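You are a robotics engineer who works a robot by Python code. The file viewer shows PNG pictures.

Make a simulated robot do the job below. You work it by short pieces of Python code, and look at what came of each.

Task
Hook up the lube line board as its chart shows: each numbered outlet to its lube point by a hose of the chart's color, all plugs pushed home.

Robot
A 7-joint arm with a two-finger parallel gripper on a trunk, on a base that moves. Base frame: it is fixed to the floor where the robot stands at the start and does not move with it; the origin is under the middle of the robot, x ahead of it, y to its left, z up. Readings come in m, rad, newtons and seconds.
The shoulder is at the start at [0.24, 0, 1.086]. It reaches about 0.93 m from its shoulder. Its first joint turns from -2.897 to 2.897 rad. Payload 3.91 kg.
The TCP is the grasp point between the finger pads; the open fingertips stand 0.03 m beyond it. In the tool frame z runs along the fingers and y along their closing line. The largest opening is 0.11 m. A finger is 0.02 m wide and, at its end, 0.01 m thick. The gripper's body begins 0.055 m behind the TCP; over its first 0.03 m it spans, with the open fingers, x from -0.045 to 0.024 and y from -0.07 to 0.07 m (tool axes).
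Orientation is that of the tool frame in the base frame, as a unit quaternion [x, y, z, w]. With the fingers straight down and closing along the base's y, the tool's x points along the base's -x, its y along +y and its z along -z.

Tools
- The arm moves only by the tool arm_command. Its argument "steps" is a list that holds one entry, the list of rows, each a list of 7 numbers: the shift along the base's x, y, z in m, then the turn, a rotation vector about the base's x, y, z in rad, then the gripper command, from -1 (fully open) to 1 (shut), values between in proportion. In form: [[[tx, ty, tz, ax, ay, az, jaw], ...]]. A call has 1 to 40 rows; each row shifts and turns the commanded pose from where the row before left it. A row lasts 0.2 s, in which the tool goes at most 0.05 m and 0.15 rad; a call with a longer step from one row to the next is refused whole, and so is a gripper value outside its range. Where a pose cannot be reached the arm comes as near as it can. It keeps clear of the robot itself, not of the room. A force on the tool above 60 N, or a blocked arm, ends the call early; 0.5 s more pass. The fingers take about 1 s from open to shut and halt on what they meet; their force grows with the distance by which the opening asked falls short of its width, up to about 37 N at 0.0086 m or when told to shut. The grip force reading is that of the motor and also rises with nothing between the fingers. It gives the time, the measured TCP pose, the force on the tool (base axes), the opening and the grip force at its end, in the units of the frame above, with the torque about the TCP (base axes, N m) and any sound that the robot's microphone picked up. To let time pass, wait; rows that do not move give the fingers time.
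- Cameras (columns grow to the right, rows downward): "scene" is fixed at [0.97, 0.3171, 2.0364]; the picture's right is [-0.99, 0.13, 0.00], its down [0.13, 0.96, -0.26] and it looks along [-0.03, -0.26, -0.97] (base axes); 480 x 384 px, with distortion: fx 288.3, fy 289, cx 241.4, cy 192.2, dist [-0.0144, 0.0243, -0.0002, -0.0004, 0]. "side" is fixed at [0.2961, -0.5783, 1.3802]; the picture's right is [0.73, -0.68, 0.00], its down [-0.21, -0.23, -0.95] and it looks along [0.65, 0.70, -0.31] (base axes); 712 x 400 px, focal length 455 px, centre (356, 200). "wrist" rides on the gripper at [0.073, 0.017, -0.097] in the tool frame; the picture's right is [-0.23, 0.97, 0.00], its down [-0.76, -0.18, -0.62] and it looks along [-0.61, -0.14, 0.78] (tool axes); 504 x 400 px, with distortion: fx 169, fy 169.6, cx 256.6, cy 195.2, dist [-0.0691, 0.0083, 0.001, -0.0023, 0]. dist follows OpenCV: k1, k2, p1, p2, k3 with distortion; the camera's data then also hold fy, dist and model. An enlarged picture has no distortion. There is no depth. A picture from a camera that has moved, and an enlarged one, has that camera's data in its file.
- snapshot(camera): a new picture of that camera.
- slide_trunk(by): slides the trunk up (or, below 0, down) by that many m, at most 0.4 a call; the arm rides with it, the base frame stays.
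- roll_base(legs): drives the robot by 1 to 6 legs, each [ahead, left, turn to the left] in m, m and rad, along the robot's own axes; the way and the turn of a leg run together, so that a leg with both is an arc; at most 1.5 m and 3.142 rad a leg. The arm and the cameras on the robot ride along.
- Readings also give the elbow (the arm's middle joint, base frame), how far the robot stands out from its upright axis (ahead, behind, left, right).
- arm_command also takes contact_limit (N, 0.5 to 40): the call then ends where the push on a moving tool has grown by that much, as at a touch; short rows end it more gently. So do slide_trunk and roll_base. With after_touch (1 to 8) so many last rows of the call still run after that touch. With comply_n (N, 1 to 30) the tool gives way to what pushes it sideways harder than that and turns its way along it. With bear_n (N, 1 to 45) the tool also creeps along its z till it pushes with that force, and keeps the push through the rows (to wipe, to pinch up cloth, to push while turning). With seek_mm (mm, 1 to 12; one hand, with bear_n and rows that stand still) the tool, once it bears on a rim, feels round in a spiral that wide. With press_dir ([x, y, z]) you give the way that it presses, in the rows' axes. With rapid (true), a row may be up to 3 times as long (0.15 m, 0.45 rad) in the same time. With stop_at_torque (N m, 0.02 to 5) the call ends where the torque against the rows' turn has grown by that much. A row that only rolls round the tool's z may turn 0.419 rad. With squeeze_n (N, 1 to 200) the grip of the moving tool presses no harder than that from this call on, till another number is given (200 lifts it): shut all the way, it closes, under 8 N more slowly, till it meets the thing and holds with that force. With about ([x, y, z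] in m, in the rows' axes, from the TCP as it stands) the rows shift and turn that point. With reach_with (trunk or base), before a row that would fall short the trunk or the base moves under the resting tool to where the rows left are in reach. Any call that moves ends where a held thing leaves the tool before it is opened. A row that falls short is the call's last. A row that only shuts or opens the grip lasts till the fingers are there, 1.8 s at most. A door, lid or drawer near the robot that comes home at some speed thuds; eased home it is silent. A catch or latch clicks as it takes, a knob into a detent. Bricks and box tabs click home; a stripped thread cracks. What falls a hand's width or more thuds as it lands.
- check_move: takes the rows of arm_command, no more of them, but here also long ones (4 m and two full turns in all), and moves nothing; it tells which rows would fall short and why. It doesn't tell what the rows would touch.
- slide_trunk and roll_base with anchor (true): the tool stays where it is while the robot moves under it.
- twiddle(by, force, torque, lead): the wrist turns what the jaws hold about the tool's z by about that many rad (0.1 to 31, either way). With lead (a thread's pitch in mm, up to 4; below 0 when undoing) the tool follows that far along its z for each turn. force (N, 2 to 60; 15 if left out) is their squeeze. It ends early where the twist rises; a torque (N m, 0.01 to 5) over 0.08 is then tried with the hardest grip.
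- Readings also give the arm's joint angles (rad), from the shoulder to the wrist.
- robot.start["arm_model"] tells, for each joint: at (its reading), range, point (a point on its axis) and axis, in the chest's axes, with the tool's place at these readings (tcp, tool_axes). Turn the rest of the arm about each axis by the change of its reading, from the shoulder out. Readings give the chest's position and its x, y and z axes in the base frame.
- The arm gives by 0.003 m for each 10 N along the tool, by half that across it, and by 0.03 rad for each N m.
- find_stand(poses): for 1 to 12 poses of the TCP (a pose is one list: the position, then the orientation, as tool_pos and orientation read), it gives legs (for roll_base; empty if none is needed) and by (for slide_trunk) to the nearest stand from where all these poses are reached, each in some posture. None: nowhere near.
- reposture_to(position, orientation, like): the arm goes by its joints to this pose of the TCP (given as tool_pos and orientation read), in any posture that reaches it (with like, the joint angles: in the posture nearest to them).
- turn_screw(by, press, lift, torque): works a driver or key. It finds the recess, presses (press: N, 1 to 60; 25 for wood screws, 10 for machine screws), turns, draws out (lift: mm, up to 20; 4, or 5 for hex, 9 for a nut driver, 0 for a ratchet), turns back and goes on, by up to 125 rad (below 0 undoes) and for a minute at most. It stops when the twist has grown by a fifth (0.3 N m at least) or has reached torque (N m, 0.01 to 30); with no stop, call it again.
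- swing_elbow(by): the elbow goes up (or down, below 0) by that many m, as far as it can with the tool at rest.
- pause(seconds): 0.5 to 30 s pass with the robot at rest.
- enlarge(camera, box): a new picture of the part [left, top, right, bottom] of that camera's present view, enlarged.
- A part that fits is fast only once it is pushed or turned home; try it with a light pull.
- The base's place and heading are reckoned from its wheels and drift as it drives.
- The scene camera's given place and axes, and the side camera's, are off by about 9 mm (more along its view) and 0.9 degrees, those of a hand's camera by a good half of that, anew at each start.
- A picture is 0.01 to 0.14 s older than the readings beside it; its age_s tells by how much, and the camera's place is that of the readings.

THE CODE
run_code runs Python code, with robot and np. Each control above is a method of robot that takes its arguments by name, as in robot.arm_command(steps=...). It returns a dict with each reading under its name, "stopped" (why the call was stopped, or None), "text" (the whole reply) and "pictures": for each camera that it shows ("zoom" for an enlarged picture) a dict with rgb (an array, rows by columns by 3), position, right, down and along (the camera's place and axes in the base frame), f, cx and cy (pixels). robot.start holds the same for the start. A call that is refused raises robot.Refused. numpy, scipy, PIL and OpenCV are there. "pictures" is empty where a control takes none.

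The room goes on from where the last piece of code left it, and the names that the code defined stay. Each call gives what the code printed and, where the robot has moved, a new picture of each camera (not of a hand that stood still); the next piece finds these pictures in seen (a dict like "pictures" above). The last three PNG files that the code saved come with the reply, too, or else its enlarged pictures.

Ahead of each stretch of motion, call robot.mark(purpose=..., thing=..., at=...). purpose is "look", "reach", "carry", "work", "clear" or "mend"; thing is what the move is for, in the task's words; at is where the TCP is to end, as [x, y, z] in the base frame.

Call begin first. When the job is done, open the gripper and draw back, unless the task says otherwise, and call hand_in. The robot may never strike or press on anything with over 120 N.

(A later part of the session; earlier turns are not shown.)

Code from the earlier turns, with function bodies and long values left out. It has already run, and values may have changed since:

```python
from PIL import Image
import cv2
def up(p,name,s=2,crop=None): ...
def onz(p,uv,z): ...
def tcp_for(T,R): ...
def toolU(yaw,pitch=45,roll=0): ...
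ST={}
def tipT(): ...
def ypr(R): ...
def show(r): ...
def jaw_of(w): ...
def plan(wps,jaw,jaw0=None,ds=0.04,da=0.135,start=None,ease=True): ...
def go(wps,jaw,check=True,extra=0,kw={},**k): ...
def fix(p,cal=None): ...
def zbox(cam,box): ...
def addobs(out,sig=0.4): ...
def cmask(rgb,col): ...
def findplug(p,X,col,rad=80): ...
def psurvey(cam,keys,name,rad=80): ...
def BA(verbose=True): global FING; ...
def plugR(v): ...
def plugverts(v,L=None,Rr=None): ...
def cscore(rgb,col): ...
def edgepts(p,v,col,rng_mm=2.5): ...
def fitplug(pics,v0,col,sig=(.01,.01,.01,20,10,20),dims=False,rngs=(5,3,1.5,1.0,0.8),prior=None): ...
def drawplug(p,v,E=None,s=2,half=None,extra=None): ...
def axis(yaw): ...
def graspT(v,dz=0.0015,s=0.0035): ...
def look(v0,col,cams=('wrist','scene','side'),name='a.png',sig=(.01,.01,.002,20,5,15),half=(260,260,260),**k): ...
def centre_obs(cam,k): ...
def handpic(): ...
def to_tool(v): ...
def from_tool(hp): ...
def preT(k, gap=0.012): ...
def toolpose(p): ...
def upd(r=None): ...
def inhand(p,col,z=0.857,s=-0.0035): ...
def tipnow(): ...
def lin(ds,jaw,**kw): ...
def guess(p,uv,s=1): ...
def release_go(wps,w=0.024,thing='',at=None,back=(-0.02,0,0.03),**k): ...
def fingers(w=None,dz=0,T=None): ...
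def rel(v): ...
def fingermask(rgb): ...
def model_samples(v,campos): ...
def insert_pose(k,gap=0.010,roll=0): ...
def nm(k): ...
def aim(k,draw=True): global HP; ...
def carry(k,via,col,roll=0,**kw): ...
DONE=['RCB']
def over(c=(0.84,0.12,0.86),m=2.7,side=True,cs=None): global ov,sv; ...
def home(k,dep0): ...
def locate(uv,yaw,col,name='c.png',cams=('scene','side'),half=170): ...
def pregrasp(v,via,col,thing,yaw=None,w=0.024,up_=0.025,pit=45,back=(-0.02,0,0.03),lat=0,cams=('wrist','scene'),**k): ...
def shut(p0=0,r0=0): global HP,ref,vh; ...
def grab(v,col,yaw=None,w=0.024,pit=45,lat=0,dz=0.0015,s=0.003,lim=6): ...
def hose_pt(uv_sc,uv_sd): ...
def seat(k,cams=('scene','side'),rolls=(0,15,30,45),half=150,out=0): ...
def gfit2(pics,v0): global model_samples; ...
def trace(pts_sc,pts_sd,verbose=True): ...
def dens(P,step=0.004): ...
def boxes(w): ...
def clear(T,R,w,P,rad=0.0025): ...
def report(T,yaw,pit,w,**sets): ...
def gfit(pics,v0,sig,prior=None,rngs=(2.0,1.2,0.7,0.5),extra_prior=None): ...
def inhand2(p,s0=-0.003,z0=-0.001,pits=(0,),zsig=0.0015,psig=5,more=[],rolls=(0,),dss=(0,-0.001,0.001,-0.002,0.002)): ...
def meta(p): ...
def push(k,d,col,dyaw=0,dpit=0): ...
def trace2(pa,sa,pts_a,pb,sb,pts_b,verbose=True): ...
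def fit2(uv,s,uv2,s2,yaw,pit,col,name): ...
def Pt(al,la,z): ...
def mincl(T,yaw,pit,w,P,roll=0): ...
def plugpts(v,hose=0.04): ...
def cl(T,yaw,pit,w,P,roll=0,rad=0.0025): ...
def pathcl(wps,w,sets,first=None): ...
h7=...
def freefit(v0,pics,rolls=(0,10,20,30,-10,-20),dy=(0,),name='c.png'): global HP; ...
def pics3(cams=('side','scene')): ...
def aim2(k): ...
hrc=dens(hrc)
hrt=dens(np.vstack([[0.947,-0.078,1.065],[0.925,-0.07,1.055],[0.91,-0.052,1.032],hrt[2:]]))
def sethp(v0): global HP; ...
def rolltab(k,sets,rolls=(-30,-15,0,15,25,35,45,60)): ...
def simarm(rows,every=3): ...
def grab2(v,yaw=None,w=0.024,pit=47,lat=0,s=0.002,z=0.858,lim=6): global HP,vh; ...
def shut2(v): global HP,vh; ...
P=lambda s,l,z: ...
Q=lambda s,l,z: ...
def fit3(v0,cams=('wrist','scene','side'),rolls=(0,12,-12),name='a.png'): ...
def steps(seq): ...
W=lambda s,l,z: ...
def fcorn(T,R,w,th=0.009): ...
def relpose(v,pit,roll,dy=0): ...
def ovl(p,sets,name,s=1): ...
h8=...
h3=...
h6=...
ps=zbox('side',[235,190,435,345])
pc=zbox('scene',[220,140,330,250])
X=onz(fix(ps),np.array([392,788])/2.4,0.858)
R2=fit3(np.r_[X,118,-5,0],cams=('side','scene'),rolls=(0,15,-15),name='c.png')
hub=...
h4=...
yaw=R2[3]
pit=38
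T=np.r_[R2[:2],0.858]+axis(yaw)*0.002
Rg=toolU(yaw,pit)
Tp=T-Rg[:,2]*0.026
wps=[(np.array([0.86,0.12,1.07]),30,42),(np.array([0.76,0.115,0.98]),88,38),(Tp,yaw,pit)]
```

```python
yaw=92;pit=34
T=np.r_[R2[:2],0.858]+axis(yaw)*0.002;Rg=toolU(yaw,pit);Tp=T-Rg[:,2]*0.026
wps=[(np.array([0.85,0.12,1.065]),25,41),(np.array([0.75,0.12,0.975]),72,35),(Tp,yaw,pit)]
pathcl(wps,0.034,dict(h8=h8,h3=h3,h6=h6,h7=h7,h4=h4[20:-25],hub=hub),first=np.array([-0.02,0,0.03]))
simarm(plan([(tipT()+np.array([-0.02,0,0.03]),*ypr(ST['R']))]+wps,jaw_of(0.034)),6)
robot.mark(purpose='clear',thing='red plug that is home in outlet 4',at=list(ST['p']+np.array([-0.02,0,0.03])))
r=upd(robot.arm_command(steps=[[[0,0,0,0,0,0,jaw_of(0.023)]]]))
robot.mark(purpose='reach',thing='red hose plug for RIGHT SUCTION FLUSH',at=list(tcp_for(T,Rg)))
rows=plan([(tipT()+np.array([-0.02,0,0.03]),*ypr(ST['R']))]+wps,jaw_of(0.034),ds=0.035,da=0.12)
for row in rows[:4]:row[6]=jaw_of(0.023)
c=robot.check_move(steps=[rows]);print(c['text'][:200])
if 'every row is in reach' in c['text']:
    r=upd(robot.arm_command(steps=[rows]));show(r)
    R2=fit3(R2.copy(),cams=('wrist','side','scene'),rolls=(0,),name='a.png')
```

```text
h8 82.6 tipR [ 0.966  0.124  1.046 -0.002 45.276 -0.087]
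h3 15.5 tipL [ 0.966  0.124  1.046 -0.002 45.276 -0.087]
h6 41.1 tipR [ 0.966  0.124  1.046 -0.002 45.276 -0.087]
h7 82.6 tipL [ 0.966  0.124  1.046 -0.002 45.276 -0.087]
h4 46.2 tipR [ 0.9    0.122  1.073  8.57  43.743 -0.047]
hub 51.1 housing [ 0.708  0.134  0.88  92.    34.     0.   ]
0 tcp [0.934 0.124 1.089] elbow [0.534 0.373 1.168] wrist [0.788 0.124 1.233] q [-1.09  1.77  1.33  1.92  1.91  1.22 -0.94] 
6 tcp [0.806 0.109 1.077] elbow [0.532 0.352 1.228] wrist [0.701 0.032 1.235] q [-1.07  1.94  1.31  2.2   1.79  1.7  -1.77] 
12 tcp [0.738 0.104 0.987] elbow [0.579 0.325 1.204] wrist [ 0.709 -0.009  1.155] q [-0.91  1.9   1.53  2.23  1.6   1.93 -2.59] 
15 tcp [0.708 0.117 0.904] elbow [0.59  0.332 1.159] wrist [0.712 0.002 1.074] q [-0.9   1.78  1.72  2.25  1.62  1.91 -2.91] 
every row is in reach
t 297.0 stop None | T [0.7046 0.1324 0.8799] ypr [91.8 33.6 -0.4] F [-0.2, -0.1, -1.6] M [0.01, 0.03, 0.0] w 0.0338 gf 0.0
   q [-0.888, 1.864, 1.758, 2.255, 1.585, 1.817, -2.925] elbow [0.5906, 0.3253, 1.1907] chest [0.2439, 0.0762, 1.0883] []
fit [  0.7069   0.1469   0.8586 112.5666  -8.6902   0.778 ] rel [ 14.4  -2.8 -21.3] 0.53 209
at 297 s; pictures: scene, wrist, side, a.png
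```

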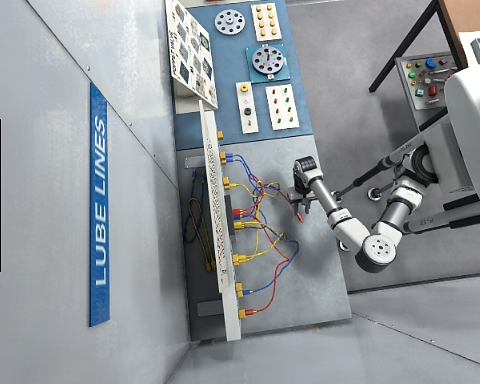

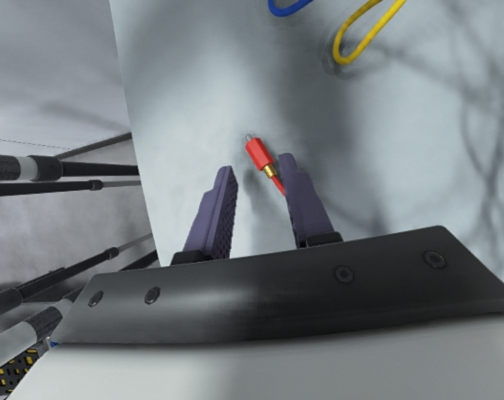

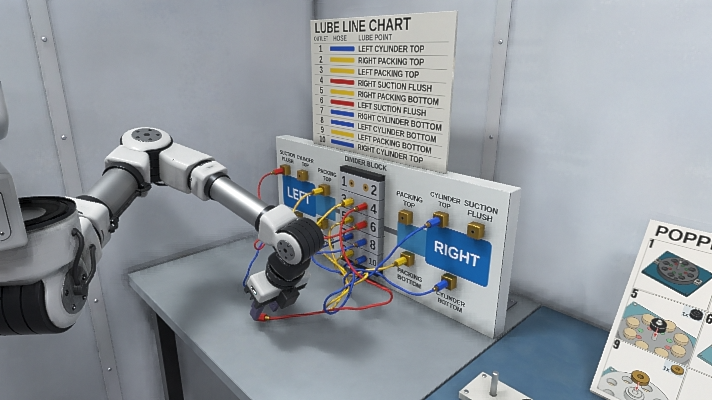

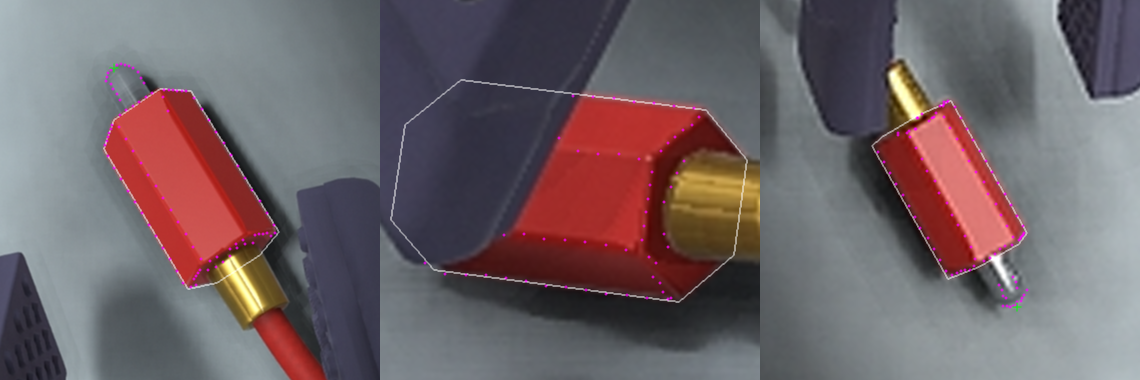

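```python
ok=grab2(R2,yaw=92,w=0.034,pit=33.6,lat=-0.001,s=0.001,z=0.8585);print(ok);print(insert_pose('RS'))
```

```text
t 298.4 stop None | T [0.7097 0.1487 0.8567] ypr [91.7 33.2  0.3] F [0.5, 0.0, -0.3] M [0.02, -0.01, -0.02] w 0.0338 gf 0.0
   q [-0.915, 1.84, 1.812, 2.241, 1.642, 1.782, -2.887] elbow [0.5831, 0.3347, 1.1761] chest [0.2439, 0.0763, 1.0883] []
t 299.2 stop None | T [0.7096 0.1485 0.8572] ypr [91.7 33.2  0.3] F [-0.1, -0.1, -0.4] M [-0.02, 0.02, 0.02] w 0.0124 gf 37.4
   q [-0.915, 1.84, 1.81, 2.241, 1.641, 1.782, -2.887] elbow [0.585, 0.3361, 1.176] chest [0.2438, 0.0763, 1.0883] []
fit [  0.7094   0.1468   0.8595  92.6078 -17.6997  31.664 ] rel [-1.7  0.2  2.3] med 0.7 77
True
(array([ 0.9525, -0.159 ,  1.0639]), np.float64(-0.2560176137804321), np.float64(50.92602755461834), 0)
at 299 s; pictures: scene, wrist, side, c.png
```

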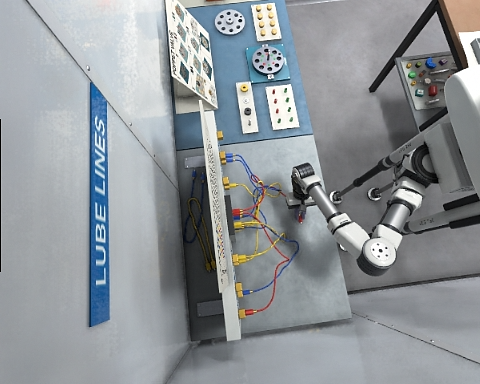

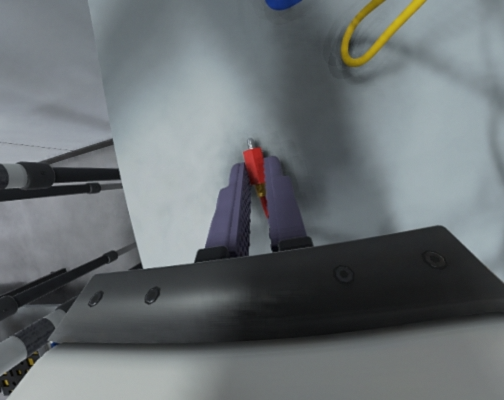

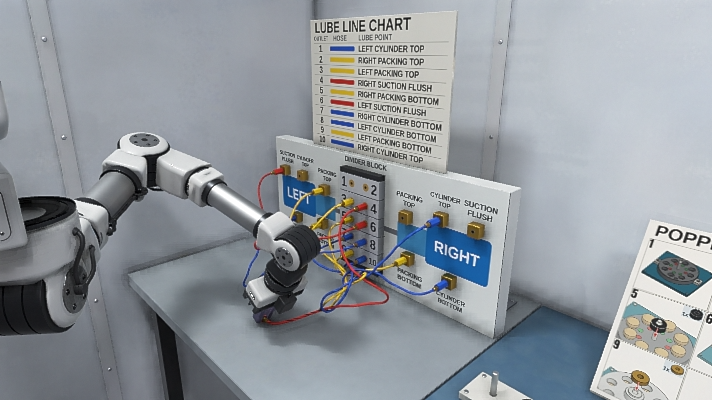

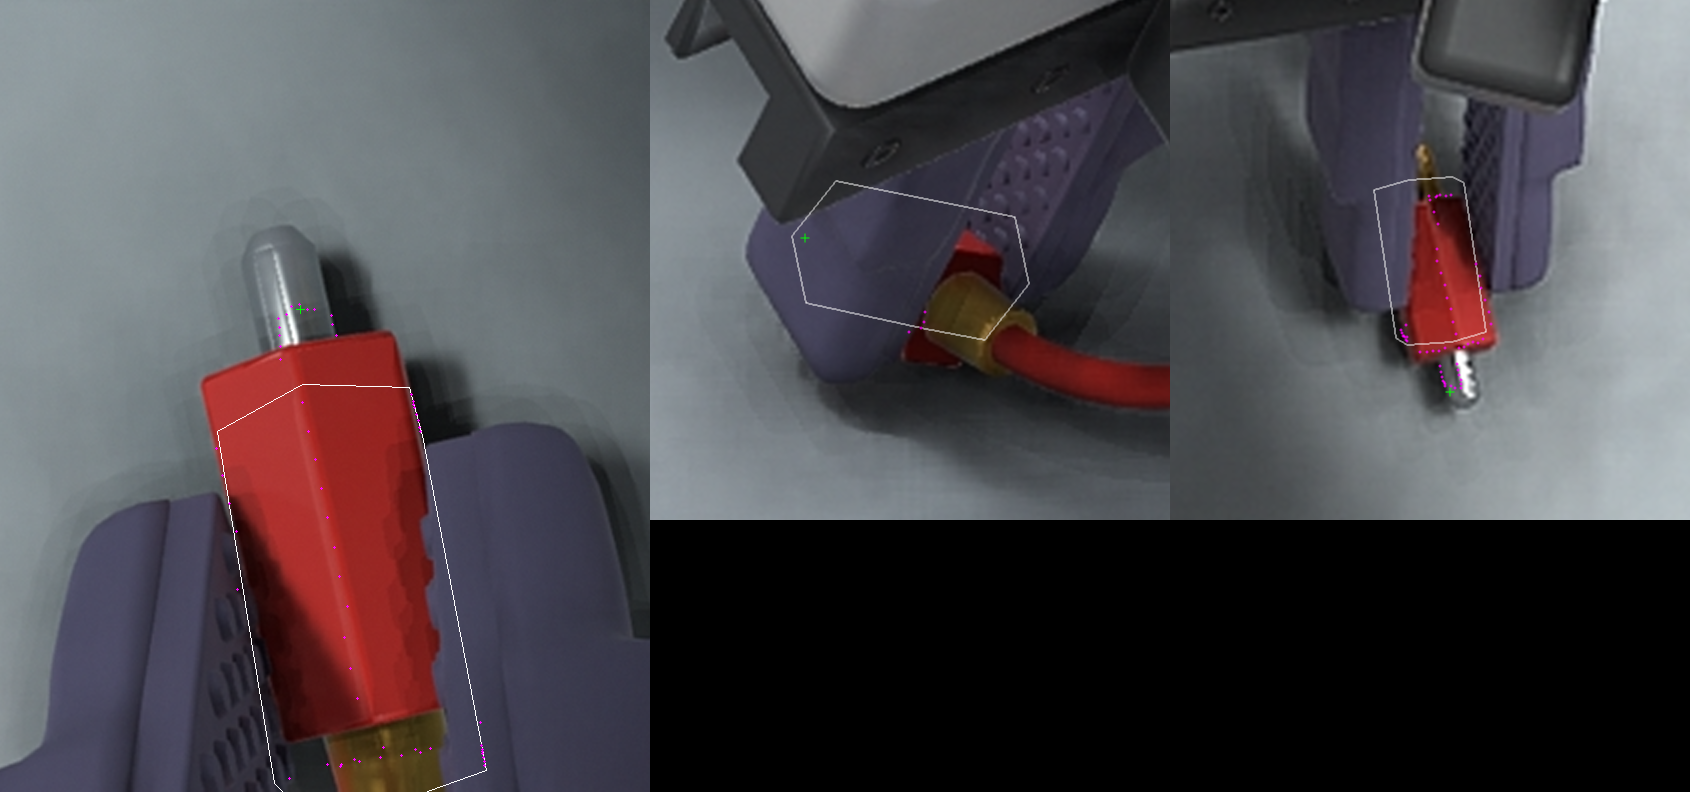

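```python
pp=pics3();best=[]
for pt in(0,-4,-8):
  for ds_ in(0.0,0.002):
    v0=np.r_[tipT()[:2]+axis(92)[:2]*ds_,0.858,93,pt,30]
    best.append(gfit(pp,v0,(.004,.004,.002,6,6,15),rngs=(1.5,1.0,0.7,0.5)))
for b in best:print(b[0].round(4),round(b[2],2),b[3])
v0=max(best,key=lambda o:o[3]-15*o[2])[0]
HP,vh=freefit(v0,pp,rolls=(v0[5],));print(insert_pose('RS'))
```

```text
[ 0.709   0.1495  0.8571 91.3926 -2.4427 31.8594] 0.72 98
[ 0.7093  0.1508  0.8579 92.6611 -2.7212 31.5819] 0.62 115
[ 0.7091  0.1494  0.8568 91.7635 -3.2511 32.2368] 0.79 91
[ 0.7092  0.1508  0.8579 92.4142 -2.8301 31.6626] 0.68 108
[ 0.7092  0.1506  0.8581 92.259  -4.1986 32.0306] 0.71 102
[ 0.7093  0.1507  0.858  92.5009 -3.0758 31.5521] 0.68 113
fit [ 0.7093  0.1508  0.8578 92.567  -2.8711 31.6763] rel [2.2 0.3 0.6] med 0.69 111
(array([ 0.948 , -0.159 ,  1.0648]), np.float64(-0.33443795254118525), np.float64(36.097574932273126), 0)
at 299 s; pictures: c.png
```

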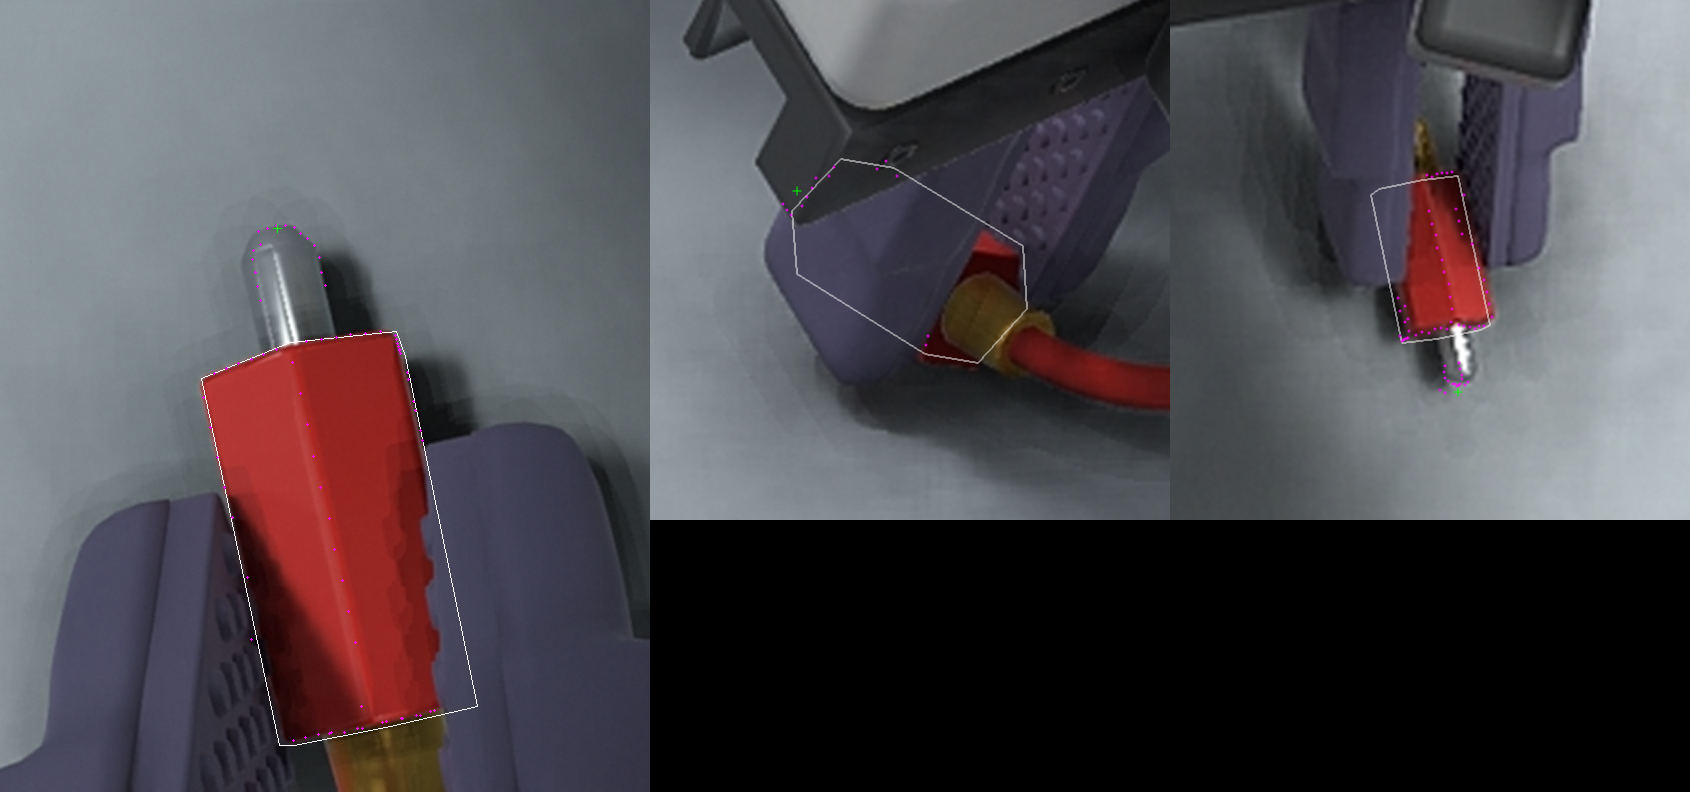

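```python
ip=insert_pose('RS')
via=[(np.array([0.707,0.135,0.89]),88,34),(np.array([0.71,0.04,0.965]),55,35),(np.array([0.765,-0.075,1.025]),15,36),(np.array([0.85,-0.14,1.058]),0,ip[2])]
pathcl(via+[ip],0.013,dict(h4=h4[:40],hub=hub,hrc=hrc,hrt=hrt))
robot.mark(purpose='carry',thing='red hose plug to RIGHT SUCTION FLUSH',at=list(tcp_for(ip[0],toolU(*ip[1:]))))
r=go(via,1.0,ds=0.03,da=0.11)
up(zbox('side',[290,180,490,335]),'a.png',2)
```

```text
h4 105.4 housing [ 0.71   0.149  0.857 91.727 33.221  0.286]
hub 50.1 housing [ 0.71   0.149  0.857 91.727 33.221  0.286]
hrc 86.0 housing [ 0.71   0.149  0.857 91.727 33.221  0.286]
hrt 61.9 tipL [ 0.939 -0.159  1.065 -0.332 36.098  0.   ]
t 303.1 stop None | T [ 0.8492 -0.1416  1.0598] ypr [ 0.3 36.5 -0.2] F [-0.4, 0.1, 0.1] M [0.04, -0.01, 0.01] w 0.0124 gf 37.0
   q [-0.52, 1.909, 1.353, 1.979, 1.808, 1.576, -1.487] elbow [0.6535, 0.2171, 1.2153] chest [0.2424, 0.0774, 1.0889] []
at 303 s; pictures: scene, wrist, side, a.png
```

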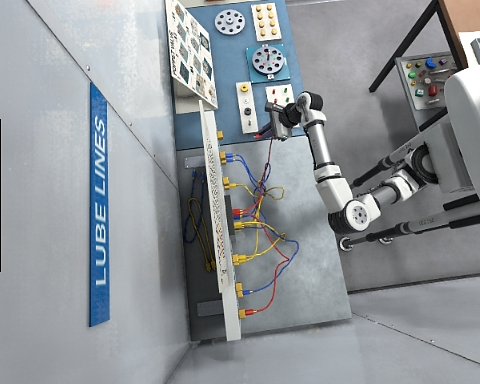

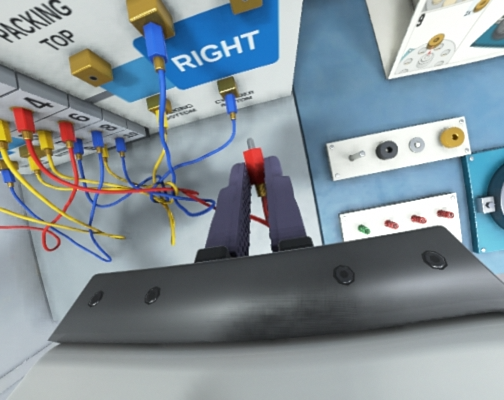

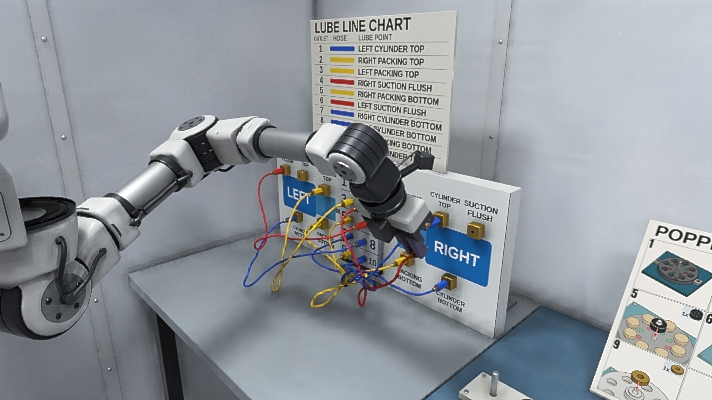

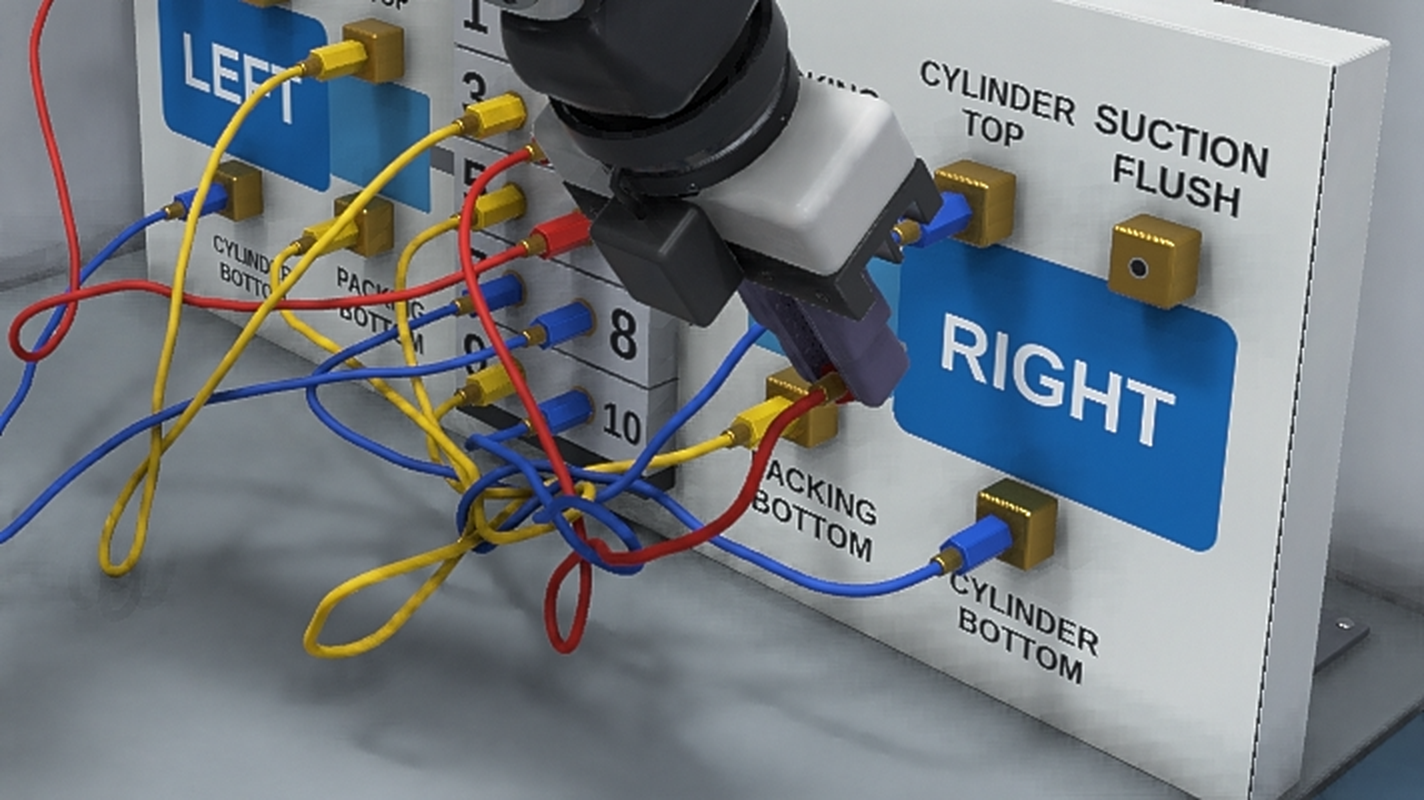

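```python
HP,vh=freefit(from_tool(HP),pics3(),rolls=(from_tool(HP)[5],))
d=carry('RS',[],'red',ds=0.025)
HP,vh=freefit(from_tool(HP),pics3(),rolls=(from_tool(HP)[5],));d=aim2('RS')
```

```text
fit [ 0.8515 -0.1411  1.0604  2.3481  1.8734 34.1934] rel [2.3 0.5 0.5] med 0.46 109
t 304.9 stop None | T [ 0.9465 -0.1593  1.0649] ypr [-1.9 34.3 -0.2] F [-0.7, 0.6, -0.8] M [0.02, -0.04, -0.02] w 0.0124 gf 36.7
   q [-0.384, 1.88, 1.426, 1.6, 1.817, 1.485, -1.211] elbow [0.6734, 0.1739, 1.2025] chest [0.2424, 0.0774, 1.0889] []
hole-tip mm [10.5  0.5  0.3] by map [11.4  0.3  0.3] plug ypr [ 0.2 -0.3 34.3]
fit [ 0.9486 -0.1592  1.0657 -0.0215  0.018  31.1268] rel [2.1 0.2 0.8] med 0.55 102
hole-tip: wrist [10.9  0.9 -0.4] map [11.6  0.7 -0.2]
at 305 s; pictures: scene, wrist, side, aim.png, c.png
```

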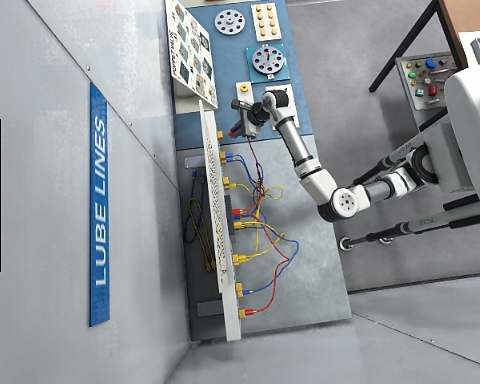

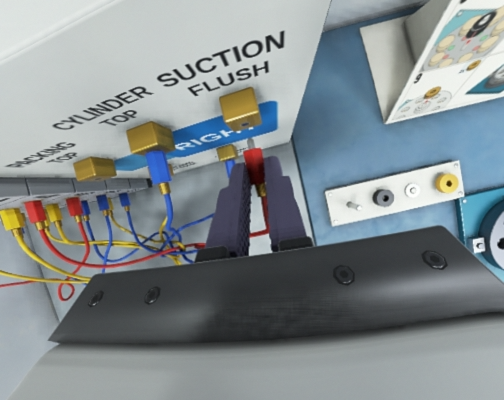

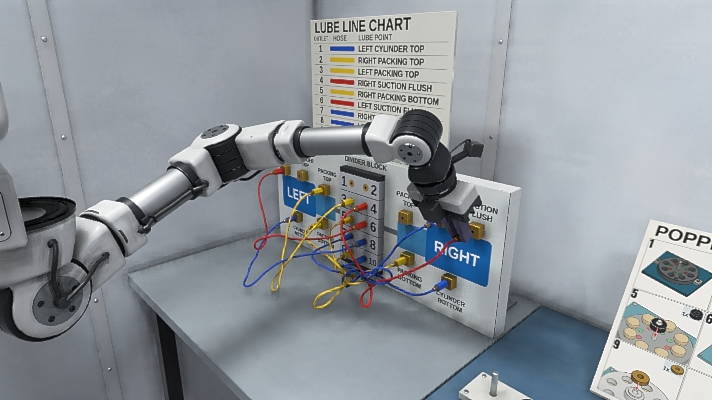

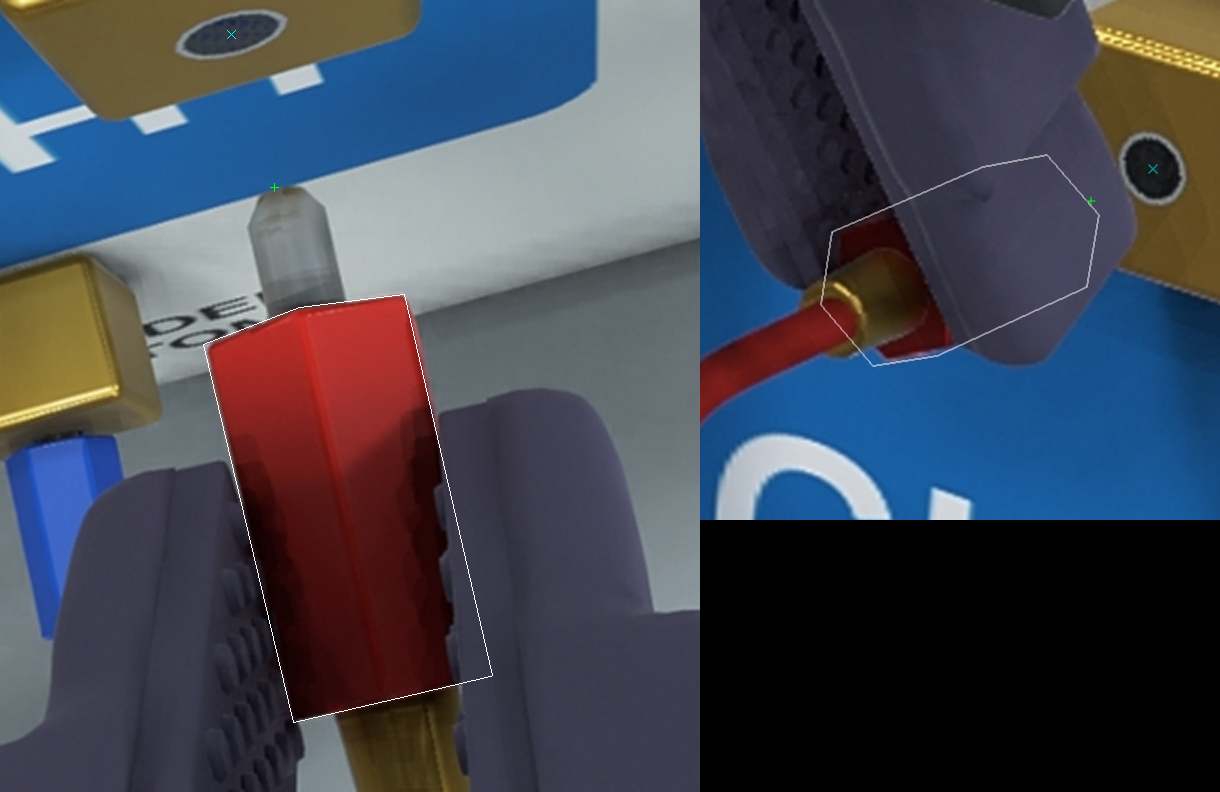

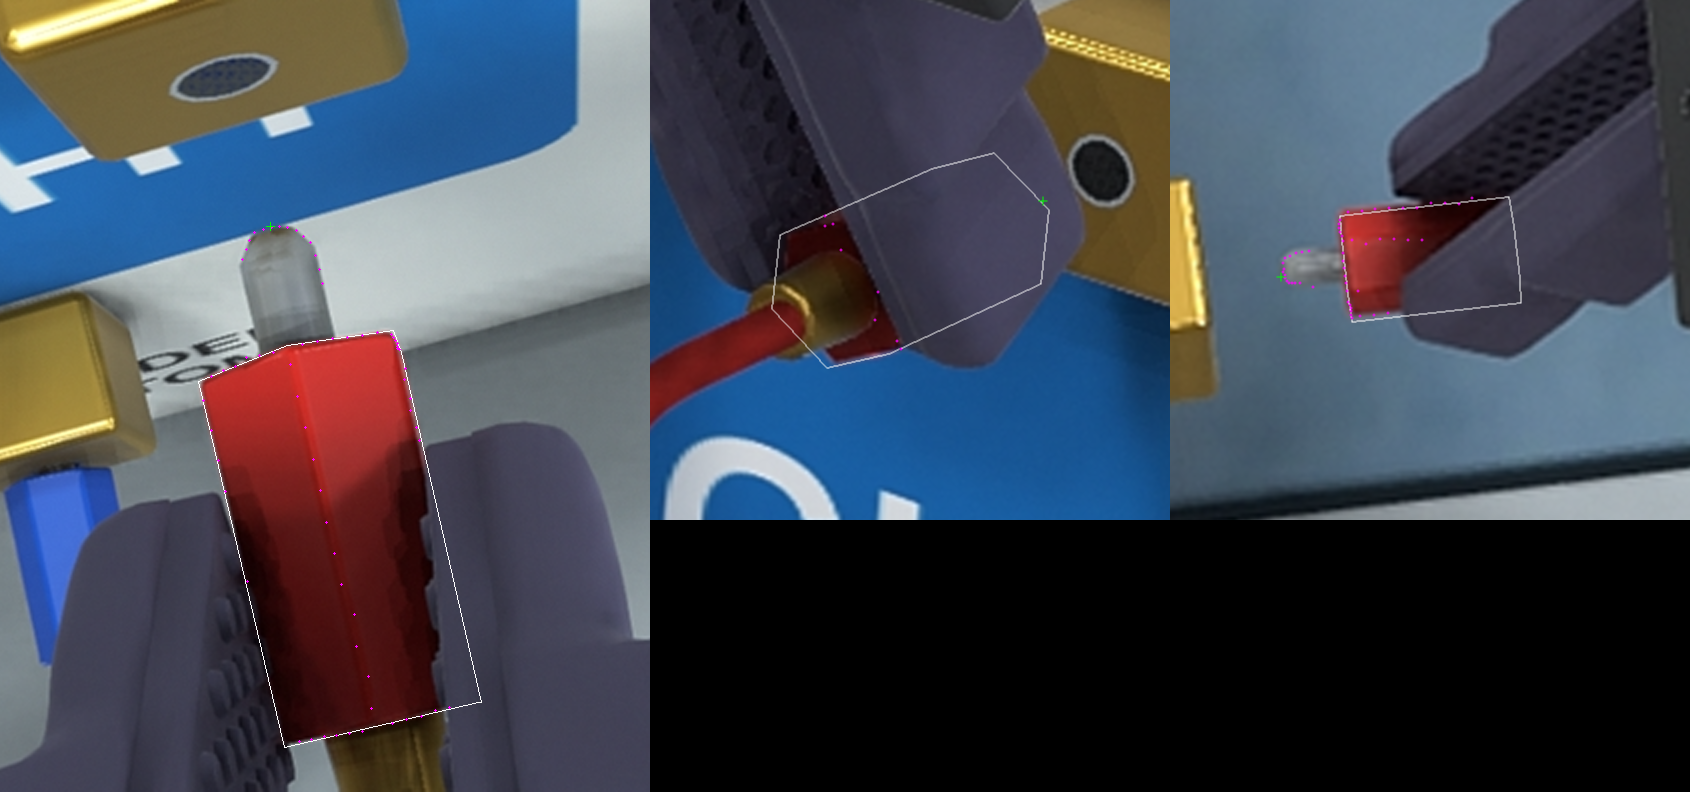

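```python
print(push('RS',np.array([0.011,0.0010,-0.0003]),'red',dyaw=0.5))
```

```text
t 306.3 stop None | T [ 0.9616 -0.1581  1.0645] ypr [-1.4 33.9 -0.1] F [-7.1, 0.9, -1.9] M [0.03, 0.21, 0.0] w 0.0124 gf 36.8
   q [-0.361, 1.873, 1.438, 1.534, 1.813, 1.477, -1.173] elbow [0.6759, 0.1654, 1.1991] chest [0.242, 0.0773, 1.0889] []
   depth 4.1
t 307.4 stop None | T [ 0.9678 -0.1581  1.0642] ypr [-1.2 33.1  0.3] F [-20.3, 6.3, -0.4] M [0.18, 0.59, 0.21] w 0.0124 gf 36.9
   q [-0.342, 1.871, 1.445, 1.494, 1.808, 1.482, -1.152] elbow [0.6769, 0.1566, 1.1988] chest [0.241, 0.0769, 1.0886] [('heard', 'snap')]
   >> heard: snap
   depth 10.3 snap True
t 308.3 stop None | T [ 0.9682 -0.159   1.0644] ypr [-1.2 34.7 -0.1] F [3.0, 1.7, 2.4] M [0.09, -0.14, 0.08] w 0.0124 gf 37.2
   q [-0.358, 1.873, 1.445, 1.529, 1.829, 1.468, -1.176] elbow [0.6732, 0.1652, 1.2005] chest [0.2442, 0.0755, 1.0887] []
   pull 3.0 depth 10.7
True
at 308 s; pictures: scene, wrist, side, in.png
```

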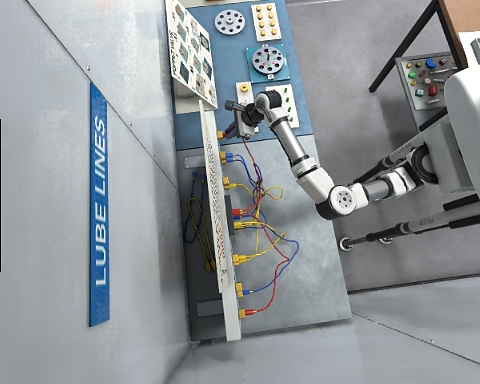

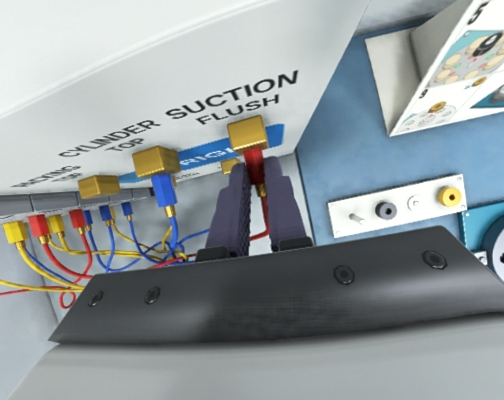

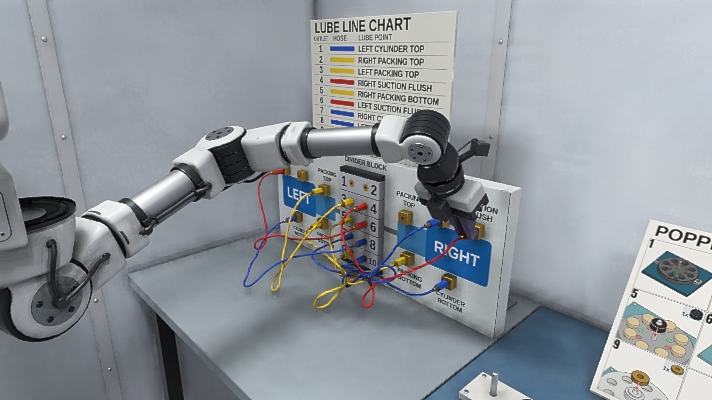

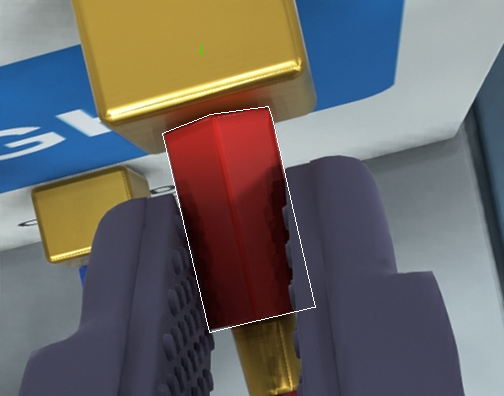

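```python
DONE.append('RS')
ims=[]
for k in ['3','4','5','6','7','8','9','10','LPT','LPB','LCB','LS','RPB','RCB','RCT']:
    try:
        v,im=seat(k,half=110);cv2.putText(im,k,(5,20),0,0.7,(255,255,255),2);ims.append(im)
    except Exception as e: print(k,e)
while len(ims)%4: ims.append(ims[0]*0)
G=np.vstack([np.hstack(ims[i:i+4]) for i in range(0,len(ims),4)]);print(G.shape);Image.fromarray(G).save('a.png')
```

```text
3 front-hole mm [-0.4 -0.4  0.2] ypr [2.6 1.1 3.7] med 0.42 168
4 front-hole mm [-0.4 -0.5  0.2] ypr [ 1.3  1.3 32.5] med 0.37 166
5 front-hole mm [-0.1  0.3 -0.4] ypr [ 1.1  2.1 28.8] med 0.44 153
6 front-hole mm [-0.3 -1.5  1.2] ypr [-4.3  5.5  9.6] med 0.4 126
7 front-hole mm [ 0.1  0.5 -0.3] ypr [-0.1  0.7 27.1] med 0.44 142
8 front-hole mm [-0.5 -0.3  0.2] ypr [-1.   1.9 19.1] med 0.32 160
9 front-hole mm [ 0.1 -2.5  1.1] ypr [ -0.3   3.  -14.3] med 0.47 144
10 front-hole mm [-0.  -0.2  0.2] ypr [-0.5  0.6 58.2] med 0.34 152
LPT front-hole mm [ 0.3 -0.  -0.4] ypr [ 0.5 -1.5 63.1] med 0.4 146
LPB front-hole mm [-0.2 -0.7  0.1] ypr [ 3.   1.8 -5. ] med 0.39 136
LCB front-hole mm [ 0.7  0.3 -0.4] ypr [-0.   3.1 -8.4] med 0.43 147
LS front-hole mm [ 0.3 -0.1 -0.4] ypr [ 0.5 -0.3 11.4] med 0.6 134
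RPB front-hole mm [-0.   0.2  0.1] ypr [-0.4  1.3  4.1] med 0.06 161
RCB front-hole mm [-1.1  0.3 -0.3] ypr [-2.3  3.2 12.1] med 0.32 159
RCT front-hole mm [-0.2  0.3 -0.6] ypr [ 0.7 -0.1 52.2] med 0.57 128
(880, 1760, 3)
at 308 s; pictures: a.png
```

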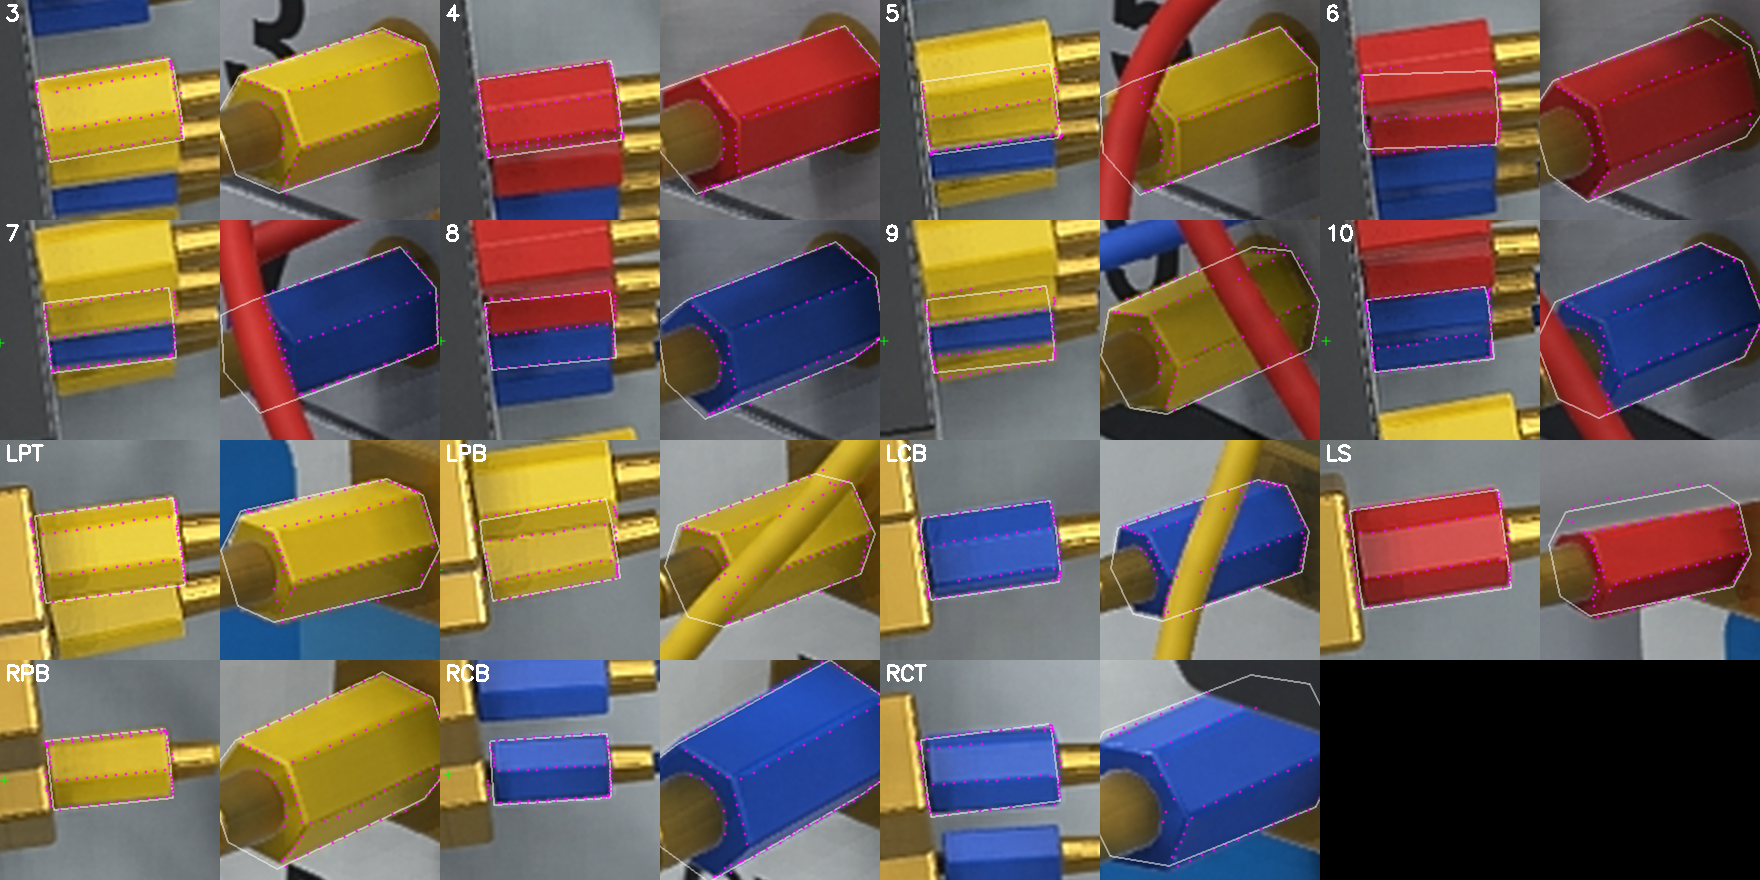

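```python
pb=zbox('scene',[160,130,260,290]);print(pb['rgb'].shape)
pb1=zbox('scene',[165,140,245,204]);pb2=zbox('scene',[165,190,245,254]);pb3=zbox('scene',[165,230,245,294])
def bright(p,g=0.6):
    return (255*(p['rgb']/255.)**g).astype(np.uint8)
Image.fromarray(bright(pb1)).resize((1440,1152),Image.BICUBIC).save('a.png')
Image.fromarray(bright(pb2)).resize((1440,1152),Image.BICUBIC).save('b.png')
Image.fromarray(bright(pb3)).resize((1440,1152),Image.BICUBIC).save('c.png')
```

```text
(384, 480, 3)
at 308 s; pictures: a.png, b.png, c.png
```

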